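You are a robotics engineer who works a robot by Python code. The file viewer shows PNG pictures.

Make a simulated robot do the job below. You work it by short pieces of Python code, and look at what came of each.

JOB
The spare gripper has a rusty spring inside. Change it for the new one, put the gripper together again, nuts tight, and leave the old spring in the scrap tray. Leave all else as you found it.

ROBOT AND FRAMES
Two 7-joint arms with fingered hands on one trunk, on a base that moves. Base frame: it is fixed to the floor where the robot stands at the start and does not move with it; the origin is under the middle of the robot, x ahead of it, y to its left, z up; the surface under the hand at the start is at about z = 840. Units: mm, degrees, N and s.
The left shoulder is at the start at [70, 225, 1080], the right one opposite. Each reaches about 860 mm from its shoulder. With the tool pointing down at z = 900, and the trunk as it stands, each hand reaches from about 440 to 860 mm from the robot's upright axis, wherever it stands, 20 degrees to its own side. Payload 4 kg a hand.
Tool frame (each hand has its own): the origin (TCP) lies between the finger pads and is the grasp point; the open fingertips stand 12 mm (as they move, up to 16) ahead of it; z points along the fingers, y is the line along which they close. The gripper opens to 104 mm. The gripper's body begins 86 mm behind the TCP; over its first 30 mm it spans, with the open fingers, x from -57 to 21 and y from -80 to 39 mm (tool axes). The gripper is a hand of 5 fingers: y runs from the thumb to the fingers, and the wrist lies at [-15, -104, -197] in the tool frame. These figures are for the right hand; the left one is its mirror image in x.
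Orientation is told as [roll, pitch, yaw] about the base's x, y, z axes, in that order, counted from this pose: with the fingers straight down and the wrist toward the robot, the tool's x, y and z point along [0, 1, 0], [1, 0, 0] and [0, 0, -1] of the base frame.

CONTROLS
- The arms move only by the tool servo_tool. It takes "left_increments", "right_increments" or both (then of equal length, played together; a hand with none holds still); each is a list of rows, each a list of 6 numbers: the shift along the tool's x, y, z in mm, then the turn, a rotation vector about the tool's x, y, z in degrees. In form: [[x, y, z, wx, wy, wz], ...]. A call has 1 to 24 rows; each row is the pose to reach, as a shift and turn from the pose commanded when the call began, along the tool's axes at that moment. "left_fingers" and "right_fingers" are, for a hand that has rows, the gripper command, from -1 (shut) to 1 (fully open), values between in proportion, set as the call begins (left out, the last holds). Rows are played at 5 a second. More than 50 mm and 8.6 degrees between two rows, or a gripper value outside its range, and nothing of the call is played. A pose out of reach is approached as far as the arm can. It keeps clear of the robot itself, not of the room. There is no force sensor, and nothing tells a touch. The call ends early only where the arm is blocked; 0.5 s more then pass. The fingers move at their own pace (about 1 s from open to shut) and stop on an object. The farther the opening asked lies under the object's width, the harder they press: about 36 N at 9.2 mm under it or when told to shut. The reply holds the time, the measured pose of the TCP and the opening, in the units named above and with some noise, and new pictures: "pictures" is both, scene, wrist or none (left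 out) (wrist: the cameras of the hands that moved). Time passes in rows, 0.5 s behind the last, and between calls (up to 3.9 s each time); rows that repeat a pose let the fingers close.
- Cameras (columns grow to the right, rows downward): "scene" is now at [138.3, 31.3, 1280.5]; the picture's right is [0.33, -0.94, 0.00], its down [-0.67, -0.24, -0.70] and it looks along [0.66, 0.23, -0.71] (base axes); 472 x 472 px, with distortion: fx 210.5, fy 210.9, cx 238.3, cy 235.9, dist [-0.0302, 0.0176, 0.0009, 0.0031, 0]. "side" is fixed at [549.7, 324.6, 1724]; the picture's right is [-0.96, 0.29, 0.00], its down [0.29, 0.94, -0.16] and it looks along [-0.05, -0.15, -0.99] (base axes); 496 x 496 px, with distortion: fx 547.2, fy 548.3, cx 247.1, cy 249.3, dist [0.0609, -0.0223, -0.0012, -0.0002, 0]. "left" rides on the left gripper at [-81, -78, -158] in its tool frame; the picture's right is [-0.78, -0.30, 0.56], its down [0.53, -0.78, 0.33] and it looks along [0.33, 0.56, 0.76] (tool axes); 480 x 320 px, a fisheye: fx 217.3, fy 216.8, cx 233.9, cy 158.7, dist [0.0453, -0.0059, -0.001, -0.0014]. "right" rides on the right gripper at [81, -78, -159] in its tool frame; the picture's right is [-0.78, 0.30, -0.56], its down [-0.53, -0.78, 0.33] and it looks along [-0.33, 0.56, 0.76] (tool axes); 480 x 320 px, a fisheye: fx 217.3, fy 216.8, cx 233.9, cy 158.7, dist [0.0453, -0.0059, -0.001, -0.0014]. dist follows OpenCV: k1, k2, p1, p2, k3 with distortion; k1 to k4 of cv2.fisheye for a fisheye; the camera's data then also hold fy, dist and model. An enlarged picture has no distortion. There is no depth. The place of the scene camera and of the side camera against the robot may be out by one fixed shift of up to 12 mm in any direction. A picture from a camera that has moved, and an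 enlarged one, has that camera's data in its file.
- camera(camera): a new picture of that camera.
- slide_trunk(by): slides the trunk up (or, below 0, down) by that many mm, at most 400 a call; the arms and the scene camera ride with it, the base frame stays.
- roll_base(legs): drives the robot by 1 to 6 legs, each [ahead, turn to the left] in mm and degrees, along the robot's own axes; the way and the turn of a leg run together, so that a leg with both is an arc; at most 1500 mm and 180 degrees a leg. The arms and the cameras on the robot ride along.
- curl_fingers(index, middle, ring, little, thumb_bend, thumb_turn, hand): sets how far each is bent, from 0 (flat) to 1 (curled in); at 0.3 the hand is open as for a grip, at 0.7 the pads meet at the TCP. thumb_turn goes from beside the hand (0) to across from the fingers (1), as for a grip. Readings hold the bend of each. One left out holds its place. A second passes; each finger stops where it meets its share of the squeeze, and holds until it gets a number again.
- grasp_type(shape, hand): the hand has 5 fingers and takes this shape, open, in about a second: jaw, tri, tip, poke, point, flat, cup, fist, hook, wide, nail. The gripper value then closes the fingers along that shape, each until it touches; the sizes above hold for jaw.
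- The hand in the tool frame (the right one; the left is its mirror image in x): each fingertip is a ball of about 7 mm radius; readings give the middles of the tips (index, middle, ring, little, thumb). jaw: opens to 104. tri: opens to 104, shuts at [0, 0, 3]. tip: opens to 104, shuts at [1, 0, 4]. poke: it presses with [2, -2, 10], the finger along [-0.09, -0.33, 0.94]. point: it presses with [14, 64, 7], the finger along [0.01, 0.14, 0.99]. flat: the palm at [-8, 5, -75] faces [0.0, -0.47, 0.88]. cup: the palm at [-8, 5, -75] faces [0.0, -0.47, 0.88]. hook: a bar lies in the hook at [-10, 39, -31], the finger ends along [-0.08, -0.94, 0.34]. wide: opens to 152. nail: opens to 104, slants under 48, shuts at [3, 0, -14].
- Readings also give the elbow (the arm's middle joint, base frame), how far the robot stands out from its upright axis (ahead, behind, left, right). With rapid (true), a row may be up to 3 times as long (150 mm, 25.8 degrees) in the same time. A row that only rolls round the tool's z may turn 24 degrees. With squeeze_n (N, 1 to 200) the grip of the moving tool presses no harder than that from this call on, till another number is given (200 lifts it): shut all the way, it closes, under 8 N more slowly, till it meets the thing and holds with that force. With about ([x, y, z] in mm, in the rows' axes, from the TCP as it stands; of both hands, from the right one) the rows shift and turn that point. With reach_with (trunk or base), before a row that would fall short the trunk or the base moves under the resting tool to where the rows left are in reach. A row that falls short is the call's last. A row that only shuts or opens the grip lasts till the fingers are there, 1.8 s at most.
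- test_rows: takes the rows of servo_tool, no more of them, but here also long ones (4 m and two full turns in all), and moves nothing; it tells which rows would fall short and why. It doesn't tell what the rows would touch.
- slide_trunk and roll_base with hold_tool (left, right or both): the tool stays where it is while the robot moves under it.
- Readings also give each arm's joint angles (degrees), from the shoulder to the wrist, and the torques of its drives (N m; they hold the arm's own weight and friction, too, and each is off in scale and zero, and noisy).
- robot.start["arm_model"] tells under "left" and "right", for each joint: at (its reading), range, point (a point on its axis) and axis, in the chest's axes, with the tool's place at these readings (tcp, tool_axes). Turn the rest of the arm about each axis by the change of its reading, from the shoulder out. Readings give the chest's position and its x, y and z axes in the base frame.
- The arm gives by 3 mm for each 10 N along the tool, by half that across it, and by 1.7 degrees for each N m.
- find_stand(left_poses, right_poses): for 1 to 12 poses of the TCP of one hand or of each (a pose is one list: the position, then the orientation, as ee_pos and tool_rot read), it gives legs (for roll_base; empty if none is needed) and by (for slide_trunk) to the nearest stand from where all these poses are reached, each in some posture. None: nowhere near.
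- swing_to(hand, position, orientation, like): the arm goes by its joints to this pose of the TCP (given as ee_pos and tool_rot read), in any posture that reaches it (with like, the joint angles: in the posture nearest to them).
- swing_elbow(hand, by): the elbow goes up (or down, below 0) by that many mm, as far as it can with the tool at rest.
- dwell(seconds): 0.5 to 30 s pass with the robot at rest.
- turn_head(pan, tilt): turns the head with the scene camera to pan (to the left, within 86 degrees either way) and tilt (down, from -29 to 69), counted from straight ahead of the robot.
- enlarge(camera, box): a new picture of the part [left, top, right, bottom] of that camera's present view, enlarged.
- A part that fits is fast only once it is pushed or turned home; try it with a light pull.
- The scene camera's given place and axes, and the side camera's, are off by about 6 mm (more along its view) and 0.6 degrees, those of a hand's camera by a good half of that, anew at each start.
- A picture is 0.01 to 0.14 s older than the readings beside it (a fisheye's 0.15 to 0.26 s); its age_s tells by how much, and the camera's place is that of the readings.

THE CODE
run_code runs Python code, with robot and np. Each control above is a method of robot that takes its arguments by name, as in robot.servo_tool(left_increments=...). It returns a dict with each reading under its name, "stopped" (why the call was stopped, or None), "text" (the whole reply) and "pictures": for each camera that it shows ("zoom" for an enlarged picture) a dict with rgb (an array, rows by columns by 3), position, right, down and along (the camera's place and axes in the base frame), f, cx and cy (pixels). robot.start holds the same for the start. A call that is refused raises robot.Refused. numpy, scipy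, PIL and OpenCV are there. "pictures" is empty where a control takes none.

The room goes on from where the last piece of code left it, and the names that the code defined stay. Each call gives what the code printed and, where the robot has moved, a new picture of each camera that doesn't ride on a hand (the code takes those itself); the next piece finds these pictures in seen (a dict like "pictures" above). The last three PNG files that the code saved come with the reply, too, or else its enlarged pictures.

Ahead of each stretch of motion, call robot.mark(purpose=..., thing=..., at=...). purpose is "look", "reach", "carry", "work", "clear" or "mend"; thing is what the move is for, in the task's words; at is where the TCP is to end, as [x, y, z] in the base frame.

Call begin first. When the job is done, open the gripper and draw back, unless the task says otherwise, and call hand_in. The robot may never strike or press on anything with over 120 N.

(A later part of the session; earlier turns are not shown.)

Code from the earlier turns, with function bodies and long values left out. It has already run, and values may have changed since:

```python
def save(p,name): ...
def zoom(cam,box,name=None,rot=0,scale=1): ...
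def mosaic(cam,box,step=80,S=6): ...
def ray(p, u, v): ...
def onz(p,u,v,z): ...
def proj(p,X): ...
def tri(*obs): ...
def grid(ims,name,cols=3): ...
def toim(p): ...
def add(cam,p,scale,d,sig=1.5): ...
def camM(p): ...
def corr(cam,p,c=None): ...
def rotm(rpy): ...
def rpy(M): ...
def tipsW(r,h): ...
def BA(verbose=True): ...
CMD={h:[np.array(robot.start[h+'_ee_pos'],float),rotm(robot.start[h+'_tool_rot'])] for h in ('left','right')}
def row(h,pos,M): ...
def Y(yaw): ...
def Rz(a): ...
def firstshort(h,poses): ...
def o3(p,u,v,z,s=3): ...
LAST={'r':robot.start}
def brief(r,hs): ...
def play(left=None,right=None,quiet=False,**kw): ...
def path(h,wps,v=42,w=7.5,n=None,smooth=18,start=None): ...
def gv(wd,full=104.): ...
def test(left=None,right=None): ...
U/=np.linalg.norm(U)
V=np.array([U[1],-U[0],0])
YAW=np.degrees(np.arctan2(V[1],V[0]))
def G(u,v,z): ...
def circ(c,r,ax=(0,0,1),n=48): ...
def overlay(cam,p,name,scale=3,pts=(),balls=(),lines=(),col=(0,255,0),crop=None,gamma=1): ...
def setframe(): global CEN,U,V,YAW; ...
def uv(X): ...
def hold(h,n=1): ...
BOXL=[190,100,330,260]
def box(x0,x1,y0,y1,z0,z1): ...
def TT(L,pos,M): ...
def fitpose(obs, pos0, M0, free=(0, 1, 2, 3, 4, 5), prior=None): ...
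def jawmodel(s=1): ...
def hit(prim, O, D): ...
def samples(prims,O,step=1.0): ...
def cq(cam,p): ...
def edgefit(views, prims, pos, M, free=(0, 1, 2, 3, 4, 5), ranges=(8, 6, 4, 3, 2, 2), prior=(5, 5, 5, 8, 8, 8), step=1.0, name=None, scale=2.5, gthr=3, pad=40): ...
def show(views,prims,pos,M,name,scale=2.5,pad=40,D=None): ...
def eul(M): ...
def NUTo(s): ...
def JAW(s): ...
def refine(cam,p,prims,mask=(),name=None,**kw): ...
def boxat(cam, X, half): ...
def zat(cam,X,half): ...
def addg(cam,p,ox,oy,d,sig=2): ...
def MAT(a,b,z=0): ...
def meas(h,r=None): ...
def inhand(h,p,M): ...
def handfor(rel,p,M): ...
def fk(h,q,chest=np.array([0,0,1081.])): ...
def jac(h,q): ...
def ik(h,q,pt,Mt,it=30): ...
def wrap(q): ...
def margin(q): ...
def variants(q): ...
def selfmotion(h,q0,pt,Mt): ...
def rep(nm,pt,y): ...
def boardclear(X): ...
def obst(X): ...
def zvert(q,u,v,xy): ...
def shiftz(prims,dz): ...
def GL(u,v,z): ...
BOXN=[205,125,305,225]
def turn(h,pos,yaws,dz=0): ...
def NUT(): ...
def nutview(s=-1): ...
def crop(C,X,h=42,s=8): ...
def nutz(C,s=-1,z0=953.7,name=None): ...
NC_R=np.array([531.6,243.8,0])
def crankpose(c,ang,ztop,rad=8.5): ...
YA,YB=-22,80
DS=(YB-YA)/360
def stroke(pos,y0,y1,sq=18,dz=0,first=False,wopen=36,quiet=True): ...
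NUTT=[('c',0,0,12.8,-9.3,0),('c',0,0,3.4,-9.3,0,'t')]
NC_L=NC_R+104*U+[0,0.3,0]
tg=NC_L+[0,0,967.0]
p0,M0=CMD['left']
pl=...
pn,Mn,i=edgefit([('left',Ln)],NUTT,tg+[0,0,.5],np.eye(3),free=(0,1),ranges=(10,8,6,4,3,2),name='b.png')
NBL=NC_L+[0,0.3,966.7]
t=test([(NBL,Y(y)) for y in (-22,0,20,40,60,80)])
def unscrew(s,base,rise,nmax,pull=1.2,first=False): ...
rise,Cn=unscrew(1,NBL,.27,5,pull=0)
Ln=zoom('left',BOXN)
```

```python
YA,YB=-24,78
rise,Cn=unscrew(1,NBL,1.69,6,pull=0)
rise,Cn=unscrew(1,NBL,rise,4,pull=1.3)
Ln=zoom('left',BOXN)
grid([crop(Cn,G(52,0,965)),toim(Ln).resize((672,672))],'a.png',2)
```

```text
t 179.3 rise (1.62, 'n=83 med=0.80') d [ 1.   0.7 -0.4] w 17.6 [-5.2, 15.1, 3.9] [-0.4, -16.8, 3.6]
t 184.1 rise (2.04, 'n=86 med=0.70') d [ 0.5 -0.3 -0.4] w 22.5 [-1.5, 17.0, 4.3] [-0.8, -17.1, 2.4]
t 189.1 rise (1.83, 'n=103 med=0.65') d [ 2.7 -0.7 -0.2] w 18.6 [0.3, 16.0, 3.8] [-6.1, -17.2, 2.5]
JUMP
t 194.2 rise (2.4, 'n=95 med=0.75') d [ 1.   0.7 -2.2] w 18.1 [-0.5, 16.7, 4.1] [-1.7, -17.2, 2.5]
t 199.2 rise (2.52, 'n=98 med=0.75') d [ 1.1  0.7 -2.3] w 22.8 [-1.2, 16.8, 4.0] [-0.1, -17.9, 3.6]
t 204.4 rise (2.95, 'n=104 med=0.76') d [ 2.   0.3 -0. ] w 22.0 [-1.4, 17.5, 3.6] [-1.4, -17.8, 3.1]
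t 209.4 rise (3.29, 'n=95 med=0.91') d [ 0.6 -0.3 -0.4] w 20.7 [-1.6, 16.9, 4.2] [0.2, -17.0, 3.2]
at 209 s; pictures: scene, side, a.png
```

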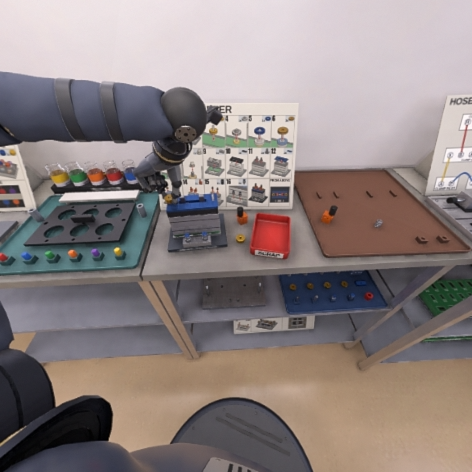

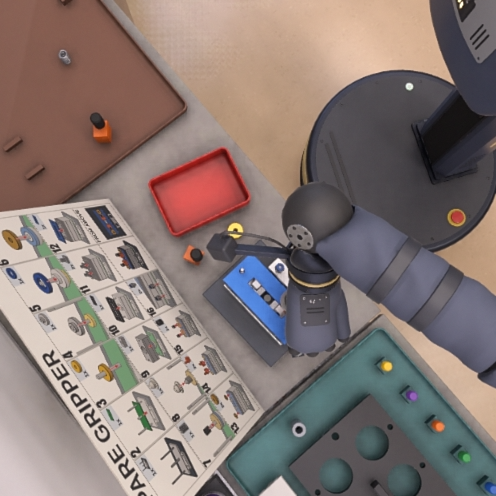

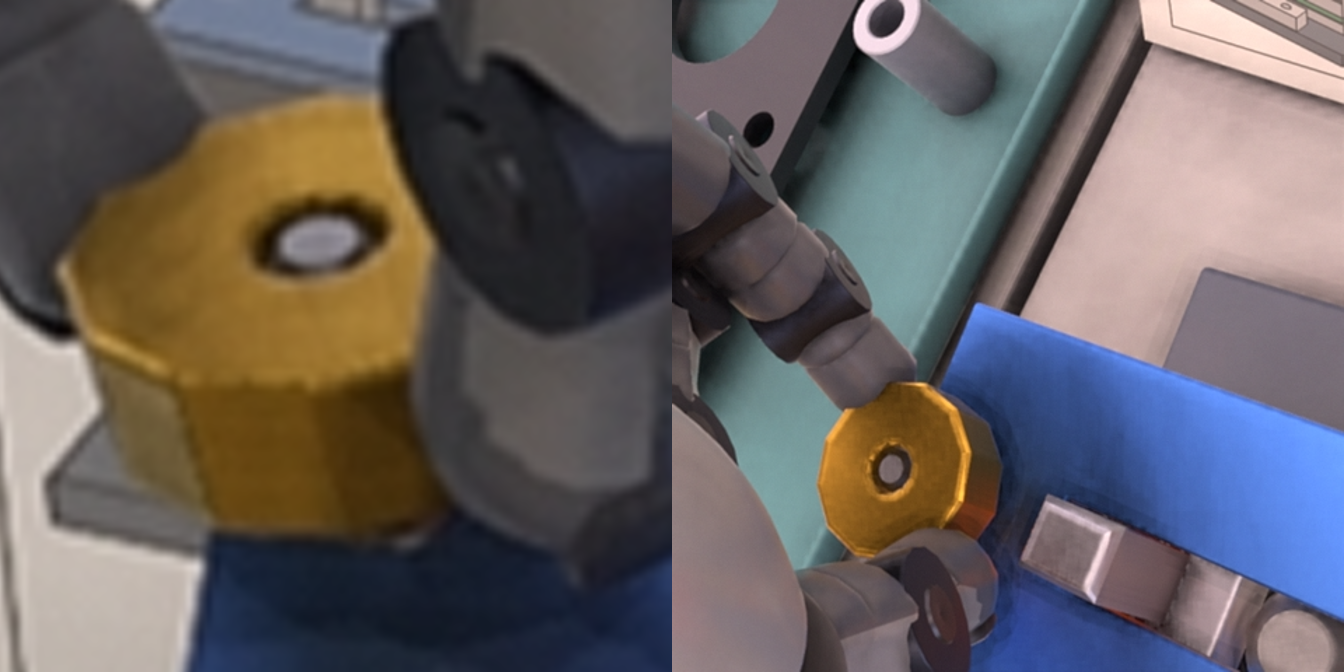

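```python
p0,M0=CMD['left']
r=play([(p0+[0,0,d],M0) for d in (1.2,2.4,3,3)])
Cn=zoom('scene',[150,170,230,250]);print(nutz(Cn,1,953.7+5.5),nutz(Cn,1,953.7+3.5))
Ln=zoom('left',BOXN)
grid([crop(Cn,G(52,0,965)),toim(Ln).resize((672,672))],'a.png',2)
```

```text
t=210.4 left pos [484.6 336.2 971.5] rot [0.3, 0.0, 77.9] dpos [ 0.5 -0.7 -2.7] drot [ 0.1  0.3 -0.1] w 20.6 stopped None
   tips [[-1.6, 16.9, 4.2], [7.9, -2.2, -57.7], [24.7, -4.0, -65.7], [37.8, -4.7, -71.5], [0.2, -17.0, 3.2]] q [125.9, 52.2, -118.4, 112.7, 82.0, -107.9, 128.9] tau [16.02, -3.77, 8.35, -2.5, -1.09, -1.15, 0.04]
(3.14, 'n=96 med=0.98') (3.14, 'n=96 med=0.98')
at 210 s; pictures: scene, side, a.png
```

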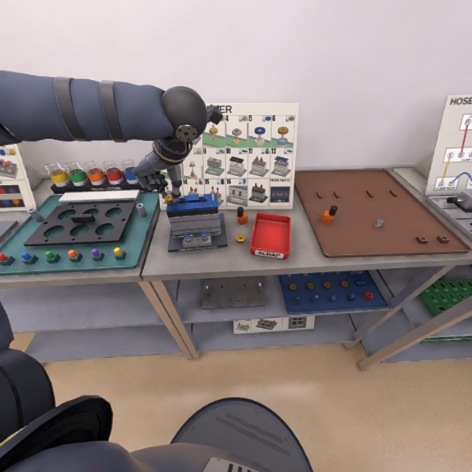

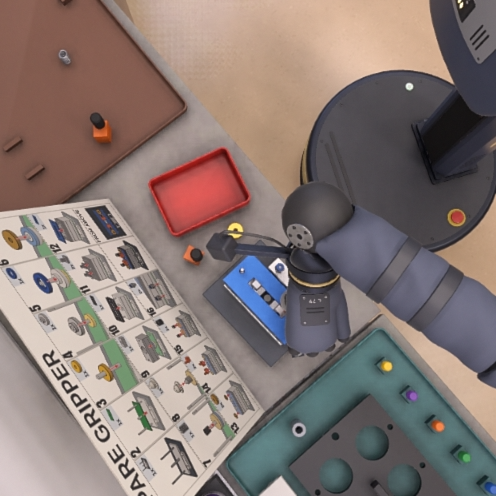

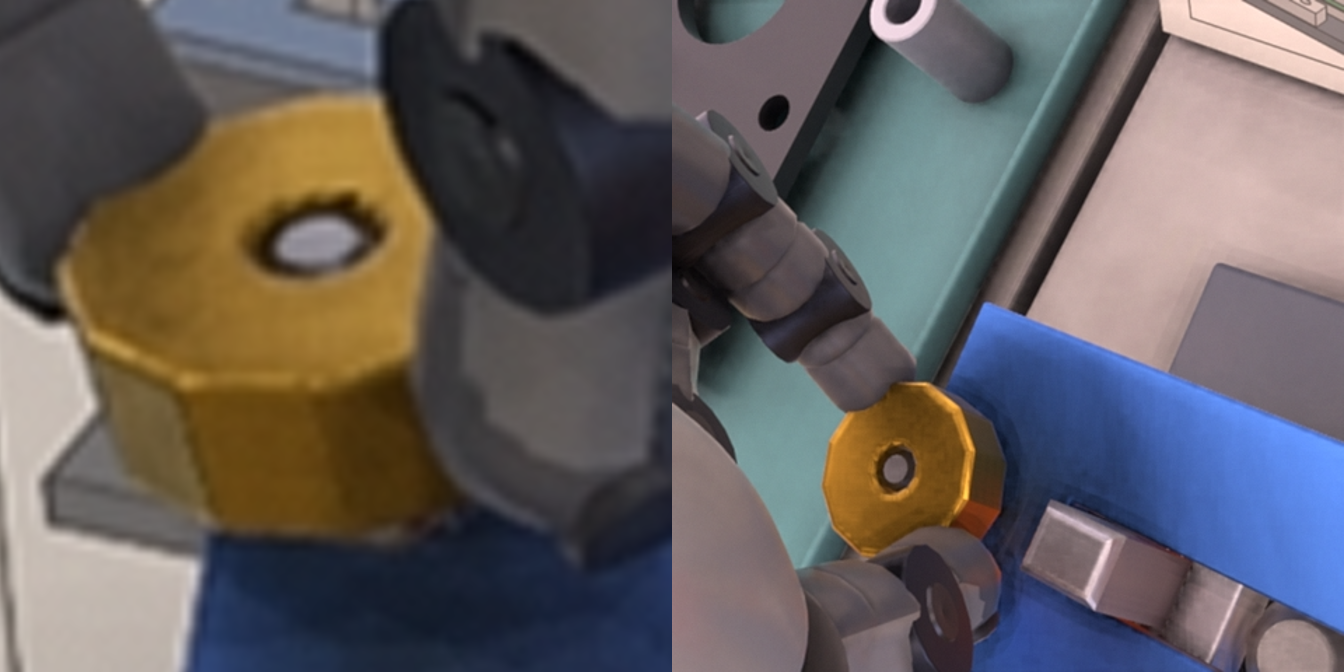

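```python
YA,YB=-22,78
rise=3.4
for k in range(4):
    r=stroke(NBL+[0,0,rise],YA,YB,dz=2.3);rise+=.28
    Cn=zoom('scene',[150,170,230,250]);z=nutz(Cn,1,953.7+rise+1)
    print(f"t {r['time_s']} rise {z} d {(np.array(r['left_ee_pos'])-CMD['left'][0]).round(1)} w {r['left_grip_width']} {r['left_fingertips'][0]} {r['left_fingertips'][4]}",r['left_joint torques'])
    if z[0]>rise+.6: break
Ln=zoom('left',BOXN)
grid([crop(Cn,G(52,0,965)),toim(Ln).resize((672,672))],'a.png',2)
```

```text
t 216.2 rise (3.52, 'n=93 med=0.80') d [-1.   0.8 -1.9] w 20.8 [-4.0, 17.5, 4.0] [1.2, -15.9, 2.5] [13.62, -3.63, 6.94, -1.8, -0.19, -1.52, -0.06]
t 221.3 rise (3.71, 'n=99 med=0.74') d [ 0.8  0.1 -1.2] w 17.8 [-0.8, 16.8, 3.8] [-1.8, -17.2, 2.4] [12.26, -4.74, 6.53, -1.09, 0.17, -0.83, -0.1]
t 225.9 rise (4.54, 'n=100 med=0.58') d [ 1.6  0.2 -0.8] w 18.0 [-3.7, 16.7, 4.0] [-3.0, -17.1, 2.8] [12.01, -4.55, 6.94, -1.29, 0.46, -0.75, -0.13]
t 230.7 rise (4.82, 'n=96 med=0.66') d [-0.5 -0.8  1.2] w 23.2 [-0.4, 18.0, 3.2] [-1.1, -15.9, 1.9] [11.99, -4.07, 5.92, -2.2, -0.19, -1.02, -0.19]
at 231 s; pictures: scene, side, a.png
```

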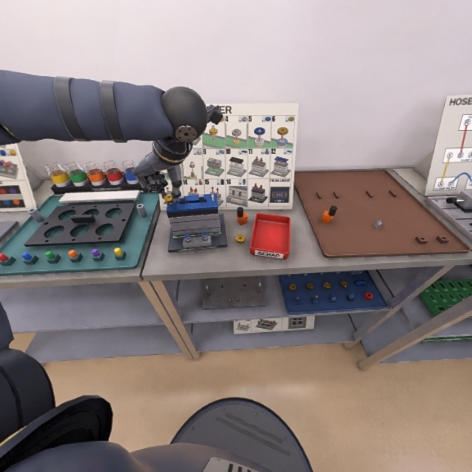

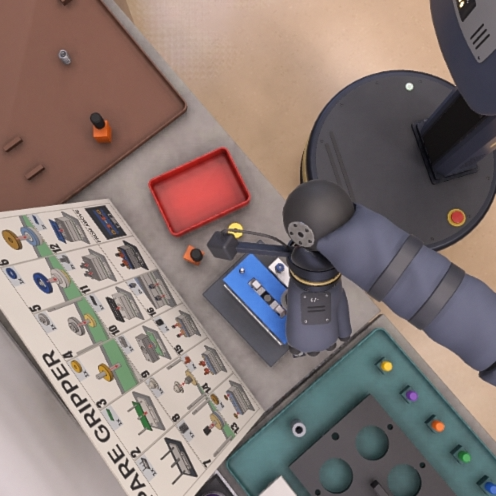

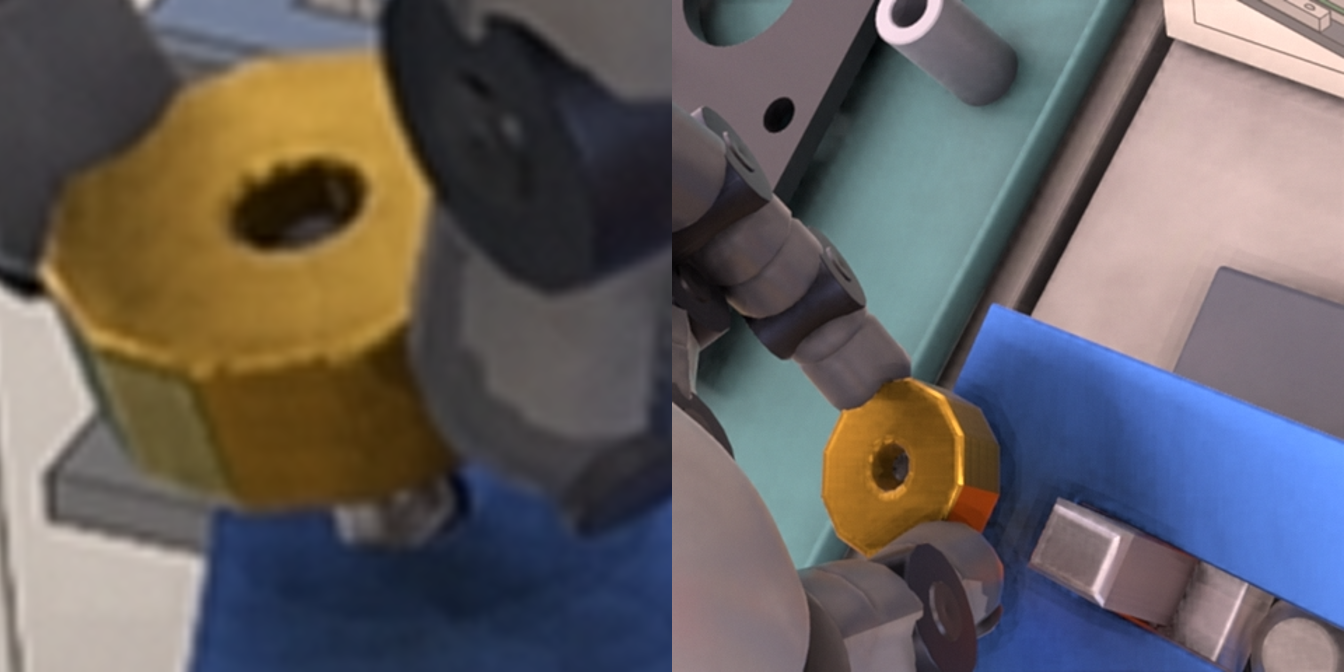

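```python
p0,M0=CMD['left']
tg=MAT(48,48,15.0);yy=-15
robot.mark(purpose='carry',thing='left nut to the mat',at=[float(x) for x in tg])
up=[(p0+[0,0,d],M0) for d in (3,9,18)]
pl=up+path('left',[(p0+[3,-8,36],74),(np.array([530,190,1005]),35),(np.array([580,-10,960]),-5),(np.r_[tg[:2]+[-2,6],900],yy),(tg+[0,0,12],yy),(tg+[0,0,1.5],yy)],v=44,start=up[-1])+[(tg,Y(yy))]
t=test(pl);print(np.array([np.r_[p,rpy(M)[2]] for p,M in pl]).round(0).astype(int));assert 'every row' in t
r=play(pl)
Cn=zat('scene',tg,16);Ln=zoom('left',BOXN)
pn,Mn,i=edgefit([('left',Ln),('scene',Cn)],NUTT,meas('left')[0],np.eye(3),free=(0,1,2,3,4),ranges=(10,8,6,4,3,2),name='b.png');print(pn.round(1),eul(Mn),i,inhand('left',pn,Mn)[0])
```

```text
19 every row is in reach
[[ 484  337  976   78]
 [ 484  337  982   78]
 [ 484  337  991   78]
 [ 485  333 1002   76]
 [ 491  318 1009   70]
 [ 499  294 1009   62]
 [ 508  265 1008   54]
 [ 518  233 1007   45]
 [ 527  199 1005   37]
 [ 537  165 1003   29]
 [ 546  127  998   21]
 [ 556   86  990   13]
 [ 566   44  979    5]
 [ 577    0  964   -3]
 [ 589  -40  942  -10]
 [ 600  -71  907  -15]
 [ 603  -80  872  -15]
 [ 603  -80  860  -15]
 [ 603  -80  859  -15]]
t=236.0 left pos [602.3 -78.1 858.6] rot [-0.2, 0.0, -15.0] dpos [-0.2  2.3 -0.4] drot [-0.2  0.1  0. ] w 23.0 stopped None
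   tips [[-0.4, 18.0, 3.2], [8.5, -1.8, -59.2], [24.8, -4.8, -65.9], [37.4, -4.8, -69.4], [0.3, -15.2, 2.3]] q [101.3, 6.3, -109.8, 82.3, 67.3, -57.1, 73.1] tau [18.95, 1.51, 7.6, -2.27, -0.54, 0.32, -0.03]
[601.8 -78.1 861.8] [1.8 5.  0.1] n=196 med=0.58 [-0.11961366 -0.44469283 -3.24717986]
at 236 s; pictures: scene, side, b.png
```

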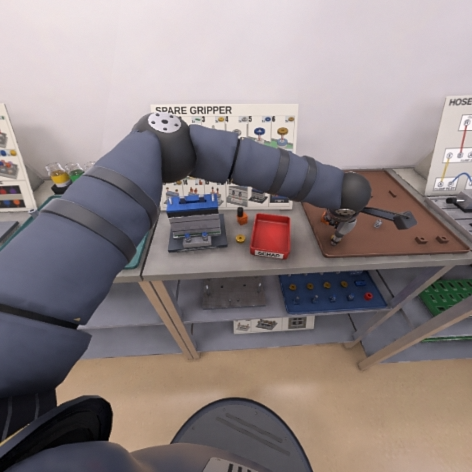

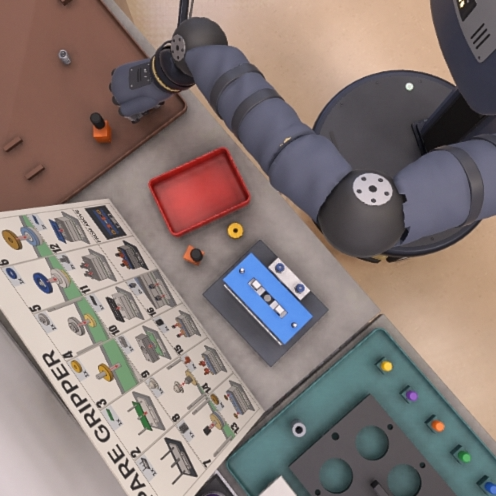

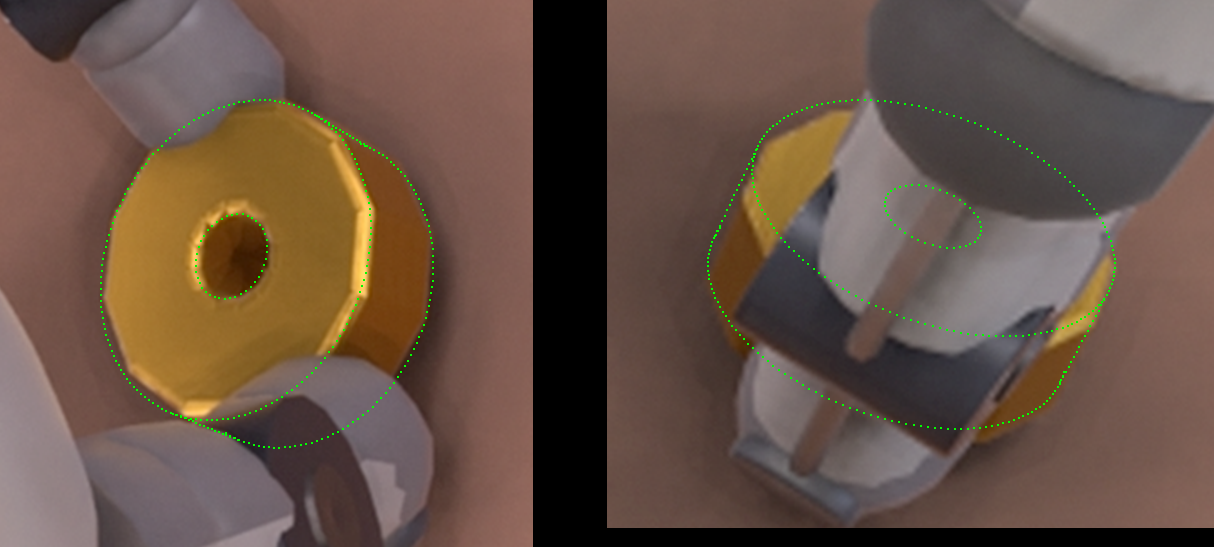

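```python
p0,M0=CMD['left']
r=play([(p0-[0,0,d],M0) for d in (1,1.3)])
robot.mark(purpose='clear',thing='left nut',at=[595.,-60.,950.])
r=play(hold('left',1),left_fingers=gv(37))
NL_put=[CMD['left'][0].copy(),CMD['left'][1].copy()]
Cn=zat('scene',tg,16);Ln=zoom('left',BOXN)
pn,Mn,i=edgefit([('left',Ln)],NUTT,np.r_[meas('left')[0][:2],858.5],np.eye(3),free=(0,1),ranges=(10,8,6,4,3,2),name='b.png');print(pn.round(1),eul(Mn),i,inhand('left',pn,Mn)[0])
NL_POS=pn.copy()
S20=zoom('side',[222,252,314,344],'a.png',scale=2.5)
```

```text
t=236.9 left pos [602.6 -78.9 857.9] rot [-0.2, -0.1, -15.0] dpos [0.1 1.5 0.2] drot [-0.2 -0.  -0. ] w 23.0 stopped None
   tips [[-0.4, 18.0, 3.2], [8.5, -1.8, -59.2], [24.8, -4.8, -65.9], [37.4, -4.8, -69.4], [0.3, -15.2, 2.3]] q [101.1, 6.1, -109.8, 82.1, 67.2, -57.1, 73.2] tau [17.88, 0.49, 7.34, -1.92, -0.4, 0.42, -0.04]
t=238.4 left pos [602.7 -79.1 857.7] rot [-0.2, 0.0, -15.0] dpos [0.2 1.3 0. ] drot [-0.2  0.1  0. ] w 37.9 stopped None
   tips [[0.0, 24.2, 4.0], [8.5, -3.7, -48.2], [24.6, -7.3, -57.2], [36.7, -7.4, -62.6], [0.0, -25.9, 2.9]] q [101.1, 6.0, -109.8, 82.1, 67.2, -57.1, 73.1] tau [18.88, 1.17, 7.23, -1.98, -0.56, 0.29, 0.03]
[602.7 -77.9 858.5] [0. 0. 0.] n=153 med=0.49 [ 1.16091613 -0.3165135  -0.80405725]
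at 238 s; pictures: scene, side, b.png, a.png
```

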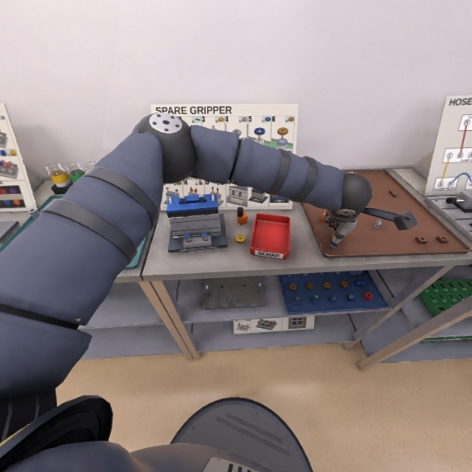

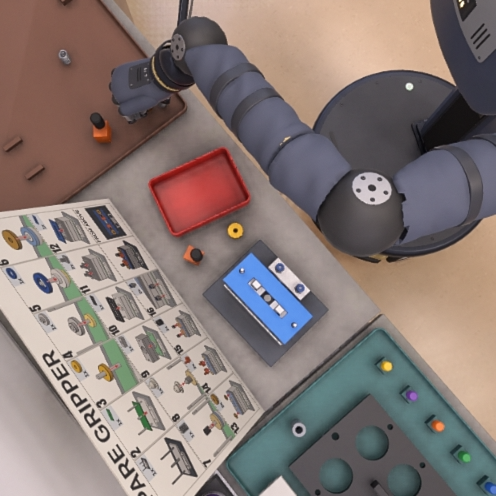

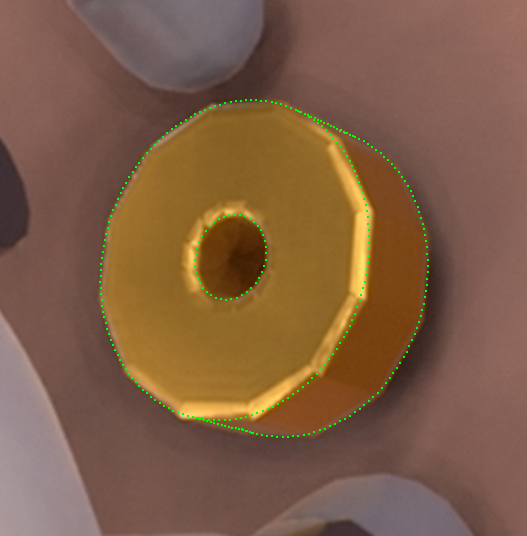

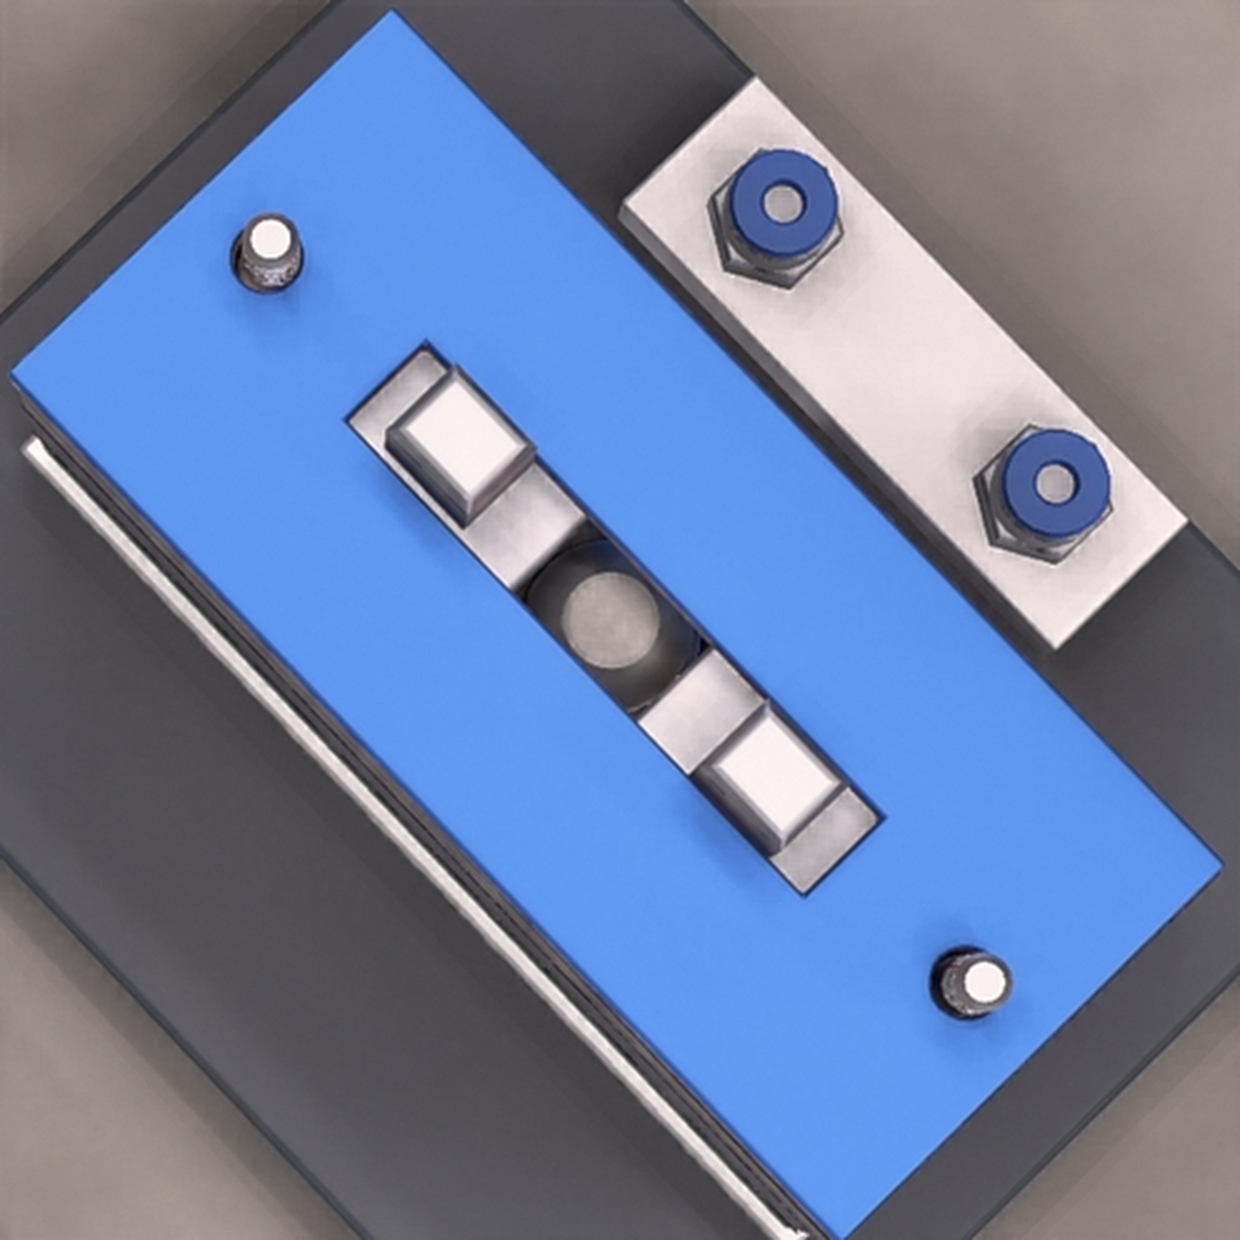

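```python
p0,M0=CMD['left']
tgs=GL(0,0,924.0)
robot.mark(purpose='reach',thing='housing of the spare gripper',at=[float(x) for x in tgs])
pl=path('left',[(p0+[0,0,50],-15),(np.array([565,90,990]),5),(GL(0,0,1005),YAW)],v=44)
t=test(pl);assert 'every row' in t
r=play(pl)
r=robot.grasp_type(shape='tri',hand='left')
r=robot.curl_fingers(index=.36,middle=.36,ring=.25,little=.2,thumb_bend=.36,hand='left');LAST['r']=r;brief(r,['left']);print(r['left_bend'])
Lq=zoom('left',BOXL);Cq=zoom('scene',[150,150,240,240])
grid([toim(x).resize((800,800)) for x in (Cq,Lq)],'a.png',2)
```

```text
12 every row is in reach
t=241.3 left pos [ 507.3  292.6 1004. ] rot [-0.1, 0.0, 27.2] dpos [-0.3  2.2 -1.5] drot [-0.1 -0.  -0. ] w 38.4 stopped None
   tips [[0.0, 24.2, 4.0], [9.2, -4.3, -47.5], [25.0, -7.4, -55.4], [36.6, -7.9, -62.0], [0.0, -25.9, 2.9]] q [128.9, 60.1, -113.0, 119.0, 74.9, -86.3, 83.4] tau [11.41, -5.16, 6.95, -2.77, -0.68, 0.06, -0.02]
t=243.5 left pos [ 507.4  292.5 1004.1] rot [-0.1, 0.0, 27.2] dpos [-0.2  2.1 -1.4] drot [-0.1 -0.  -0. ] w 93.4 stopped None
   tips [[-6.3, 56.1, 3.7], [11.2, 50.7, 4.2], [26.8, -0.9, -35.2], [38.5, -3.7, -44.8], [-0.9, -52.6, 3.8]] q [128.9, 60.0, -113.0, 118.9, 74.9, -86.3, 83.4] tau [11.56, -4.62, 6.86, -2.44, -0.75, 0.19, 0.01]
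[0.33, 0.36, 0.83, 0.85, 0.37, 0.97]
at 243 s; pictures: scene, side, a.png
```

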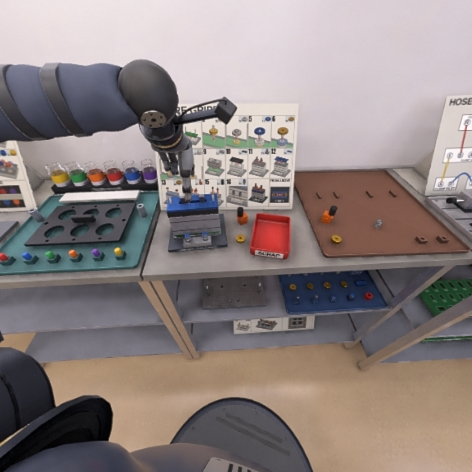

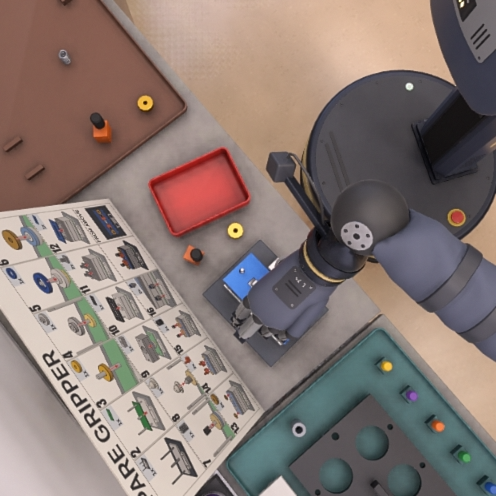

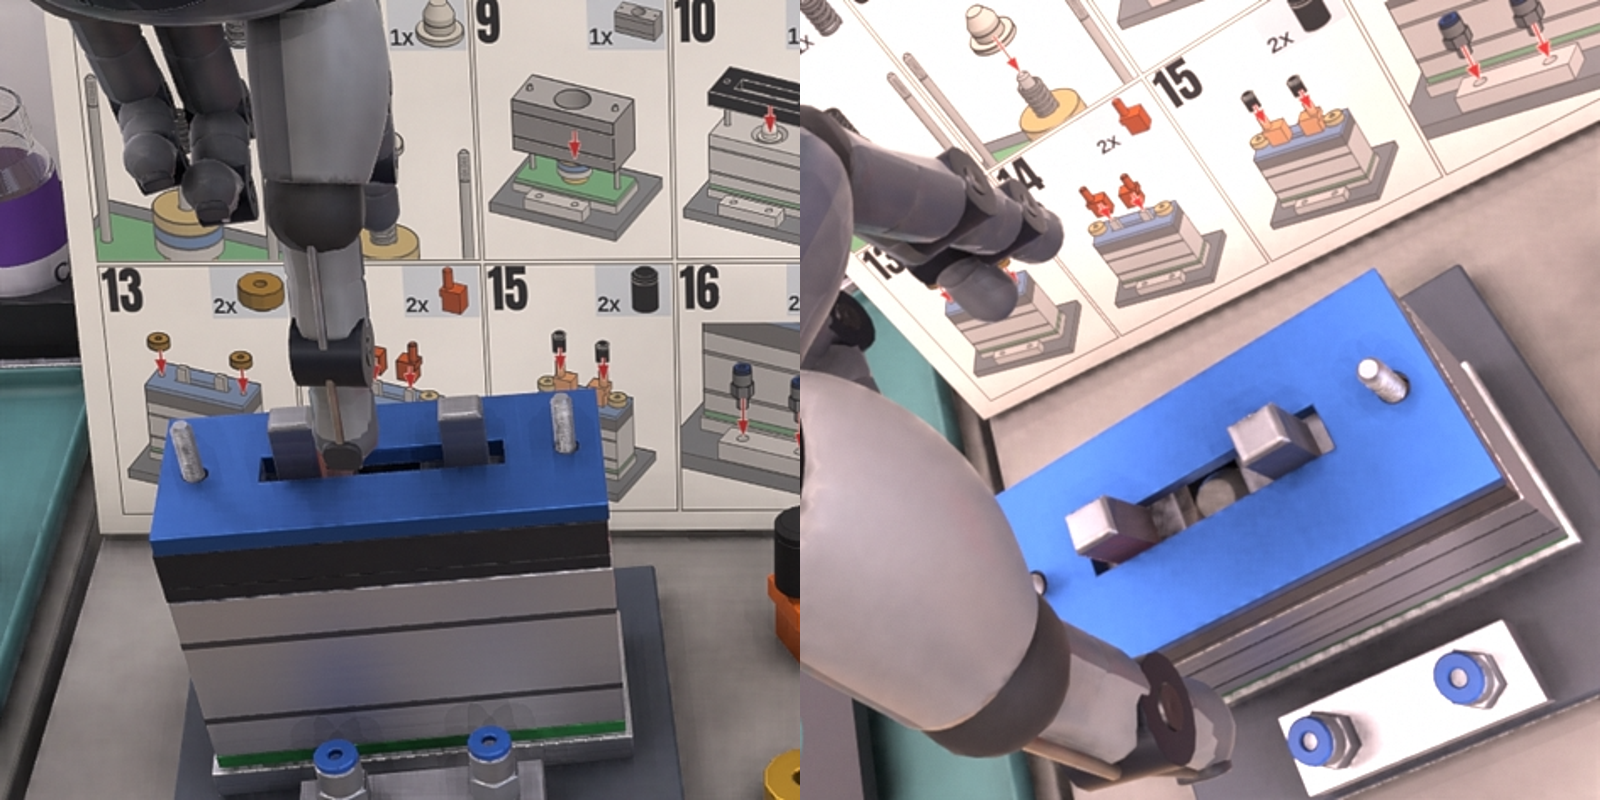

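```python
r=robot.curl_fingers(ring=.25,little=.2,hand='left');LAST['r']=r;brief(r,['left']);print(r['left_bend'],r['left_shape'])
```

```text
t=244.8 left pos [ 507.4  292.5 1004.1] rot [-0.1, 0.0, 27.2] dpos [-0.2  2.1 -1.4] drot [-0.1 -0.  -0. ] w 89.0 stopped None
   tips [[-5.8, 51.1, 4.0], [11.2, 50.7, 4.2], [26.3, 16.7, -16.6], [37.5, 10.5, -29.1], [-0.9, -52.6, 3.8]] q [128.9, 60.0, -113.0, 118.9, 74.9, -86.3, 83.4] tau [11.56, -4.91, 6.93, -2.51, -0.77, 0.16, -0.03]
[0.36, 0.36, 0.71, 0.74, 0.37, 0.98] fingers
at 245 s; pictures: scene, side
```

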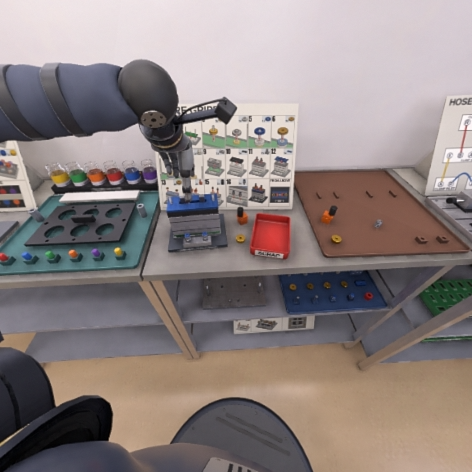

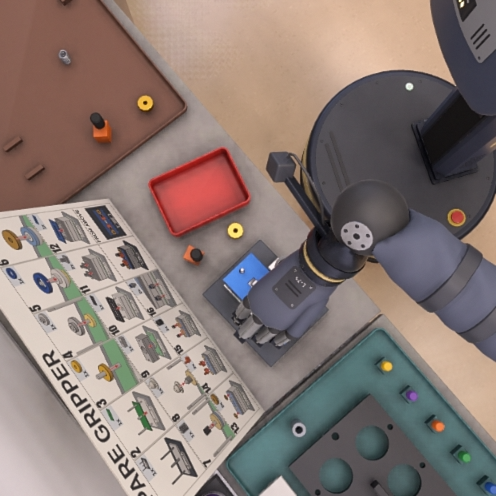

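```python
r=robot.grasp_type(shape='jaw',hand='left');LAST['r']=r;brief(r,['left'])
tgs=GL(-1.2,0,924.0)
r=play(path('left',[(tgs+[0,0,1.5],YAW)],v=22)+[(tgs,Y(YAW))],left_fingers=gv(74),squeeze_n=200)
Lq=zoom('left',[170,60,370,260]);Cq=zoom('scene',[150,170,235,255])
T=tipsW(r,'left');print(uv(T))
grid([overlay('left',Lq,None,scale=1.7,balls=[(t,7) for t in T]),overlay('scene',Cq,None,scale=1.7,balls=[(t,7) for t in T])],'a.png',2)
```

```text
t=245.7 left pos [ 507.4  292.4 1004.1] rot [-0.1, 0.0, 27.2] dpos [-0.2  2.  -1.4] drot [-0.1 -0.  -0. ] w 102.3 stopped None
   tips [[-6.3, 57.8, 2.9], [11.2, 57.7, 4.1], [28.1, 56.3, -0.5], [42.7, 53.8, -16.9], [0.8, -59.4, 1.6]] q [128.9, 60.0, -113.0, 118.9, 74.9, -86.3, 83.4] tau [11.41, -4.75, 6.93, -2.56, -0.84, 0.12, 0.0]
t=247.5 left pos [508.6 289.6 923.4] rot [-0.1, 0.0, 27.2] dpos [ 0.4  0.3 -1.1] drot [-0.1 -0.  -0. ] w 73.9 stopped None
   tips [[-6.3, 43.6, 3.9], [11.4, 43.9, 4.6], [26.9, 45.2, 0.2], [42.4, 46.0, -14.0], [0.4, -45.0, 2.8]] q [120.7, 60.7, -118.2, 122.6, 64.4, -79.9, 90.8] tau [11.4, -3.55, 6.85, -1.28, -0.83, 0.12, -0.04]
[[-6.900e+00  4.330e+01  9.195e+02]
 [ 1.080e+01  4.360e+01  9.188e+02]
 [ 2.630e+01  4.490e+01  9.232e+02]
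 [ 4.190e+01  4.570e+01  9.373e+02]
 [-2.000e-01 -4.530e+01  9.206e+02]]
at 248 s; pictures: scene, side, a.png
```

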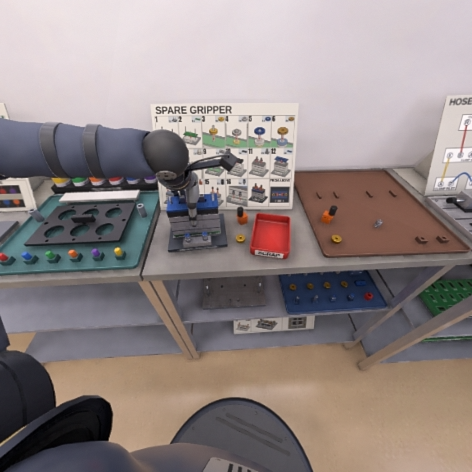

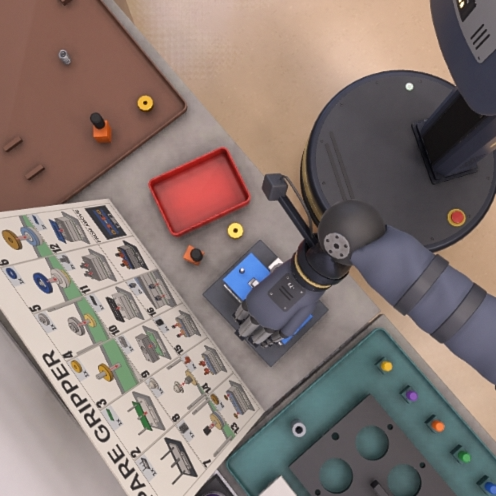

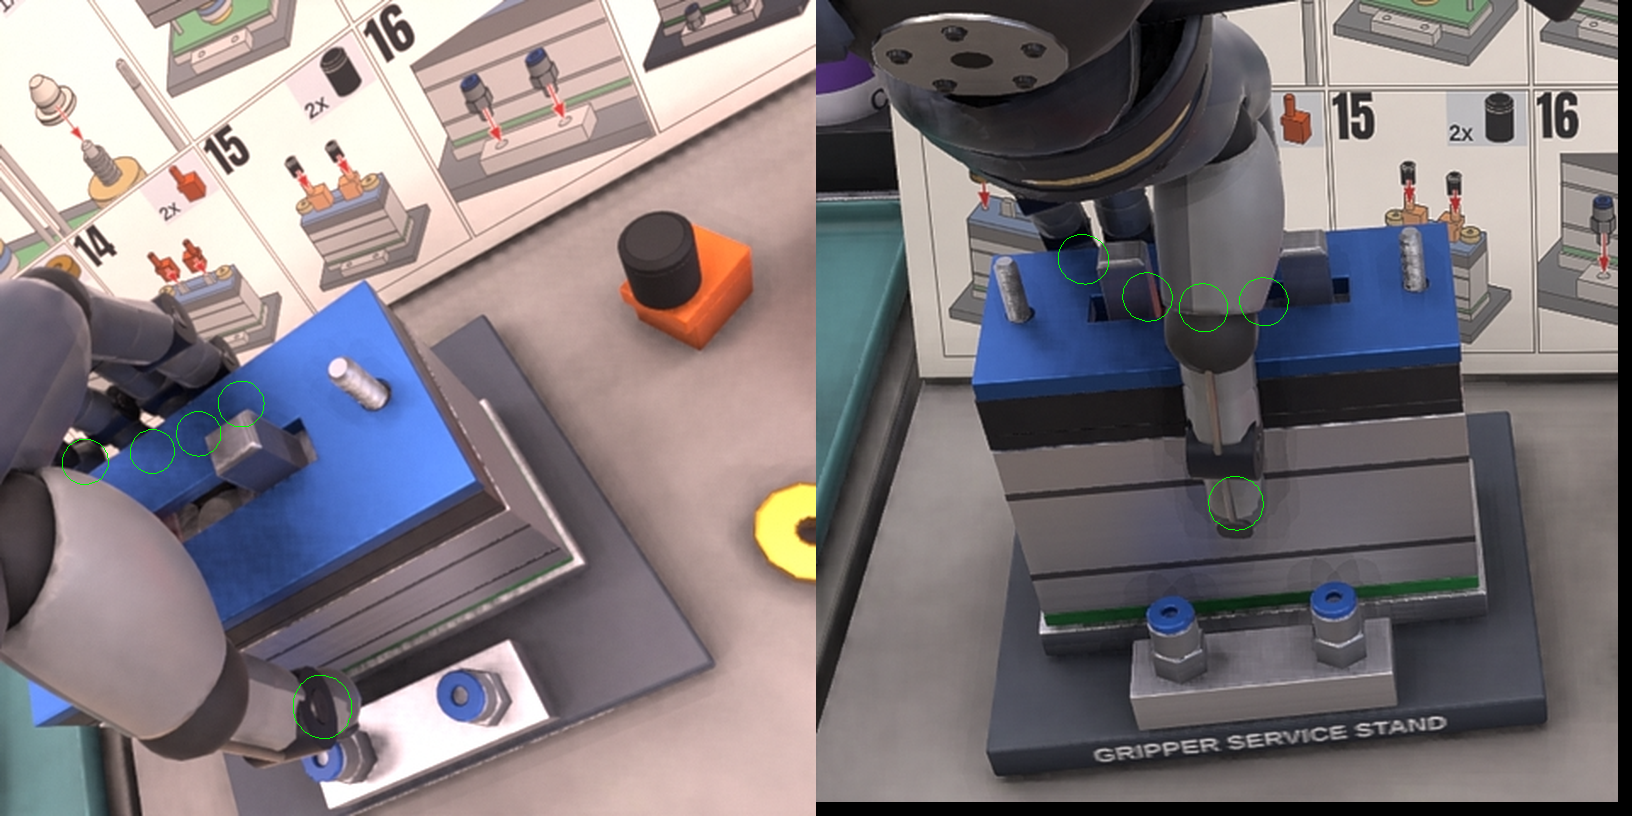

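```python
r=robot.curl_fingers(index=.7,middle=.7,thumb_bend=.7,hand='left');LAST['r']=r;brief(r,['left']);print(r['left_bend'])
BOXS=[170,60,370,260]
Lq=zoom('left',BOXS);Cq=zoom('scene',[150,170,235,255])
T=tipsW(r,'left');print(uv(T))
grid([overlay('left',Lq,None,scale=1.7,balls=[(t,7) for t in T]),overlay('scene',Cq,None,scale=1.7,balls=[(t,7) for t in T])],'a.png',2)
```

```text
t=248.6 left pos [506.  288.4 926.6] rot [-0.2, -0.1, 27.1] dpos [-2.2 -0.9  2.1] drot [-0.1 -0.2 -0.1] w 48.1 stopped None
   tips [[-10.7, 35.5, 8.2], [13.6, 34.9, 11.1], [26.9, 45.2, 0.2], [42.4, 46.0, -14.0], [-1.0, -27.8, 5.6]] q [120.9, 60.7, -118.0, 122.9, 64.5, -80.3, 91.0] tau [10.66, -3.59, 5.52, -3.44, -1.76, 0.02, 0.05]
[0.45, 0.45, 0.41, 0.41, 0.35, 1.0]
[[-11.2  32.3 918.5]
 [ 13.1  31.8 915.5]
 [ 26.4  42.1 926.4]
 [ 41.9  42.9 940.5]
 [ -1.4 -31.  921. ]]
at 249 s; pictures: scene, side, a.png
```

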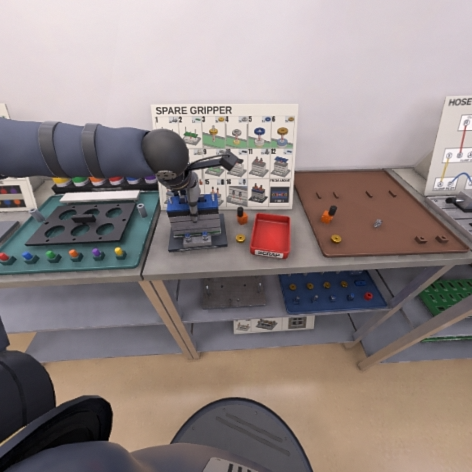

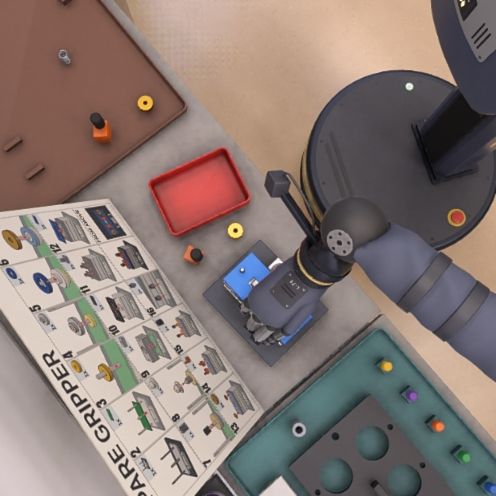

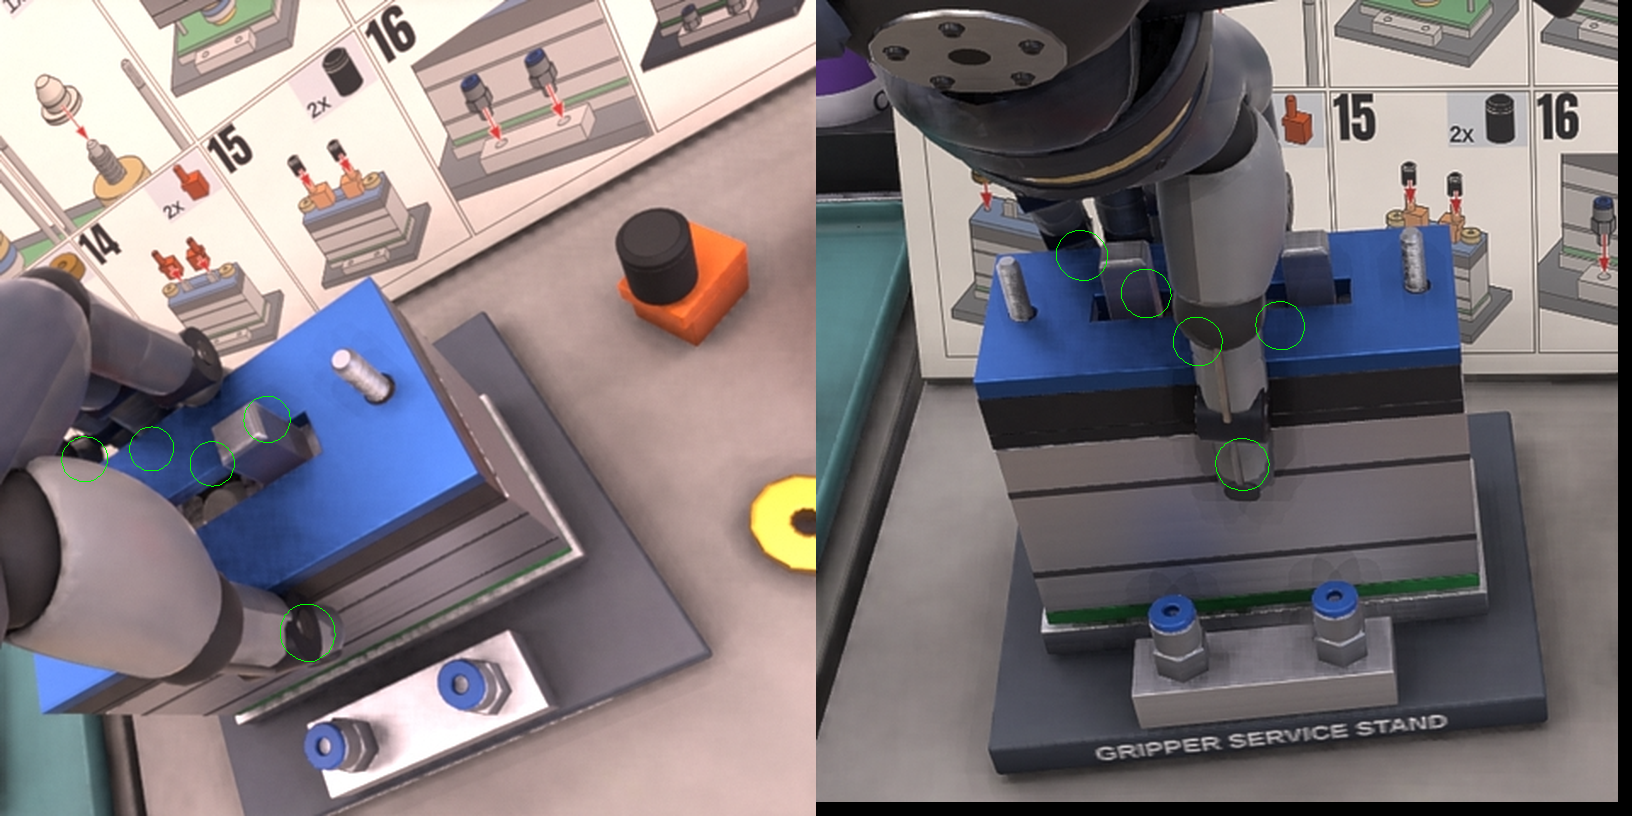

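```python
robot.mark(purpose='work',thing='housing with guide plate, sliders and cover: lift off the studs',at=[float(x) for x in GL(0,-3,1045)])
p0,M0=CMD['left'];sh=-2.8*V+0.2*U
r=play([(p0+sh*f+[0,0,d],M0) for f,d in ((.6,1.5),(1,3),(1,6),(1,10),(1,13),(1,14),(1,14))]);print(r['left_bend'])
Lq=zoom('left',BOXS);Cq=zoom('scene',[150,170,235,255])
T=tipsW(r,'left');print(uv(T))
grid([overlay('left',Lq,None,scale=1.9),overlay('scene',Cq,None,scale=1.9)],'a.png',2)
```

```text
t=250.1 left pos [504.6 288.9 930.4] rot [0.2, 0.7, 27.2] dpos [-1.   0.7 -8.1] drot [-0.1  0.7 -0. ] w 48.6 stopped None
   tips [[-10.2, 37.8, 6.9], [13.6, 36.8, 10.1], [26.9, 45.2, 0.2], [42.4, 46.0, -14.0], [-1.5, -24.3, 7.2]] q [121.5, 60.8, -117.3, 123.2, 66.1, -81.4, 90.5] tau [18.36, -3.3, 12.43, -4.27, -2.89, -0.08, 0.04]
[0.43, 0.43, 0.41, 0.41, 0.35, 1.0]
[[-9.500e+00  3.350e+01  9.230e+02]
 [ 1.430e+01  3.250e+01  9.199e+02]
 [ 2.750e+01  4.100e+01  9.297e+02]
 [ 4.300e+01  4.200e+01  9.440e+02]
 [-8.000e-01 -2.860e+01  9.235e+02]]
at 250 s; pictures: scene, side, a.png
```

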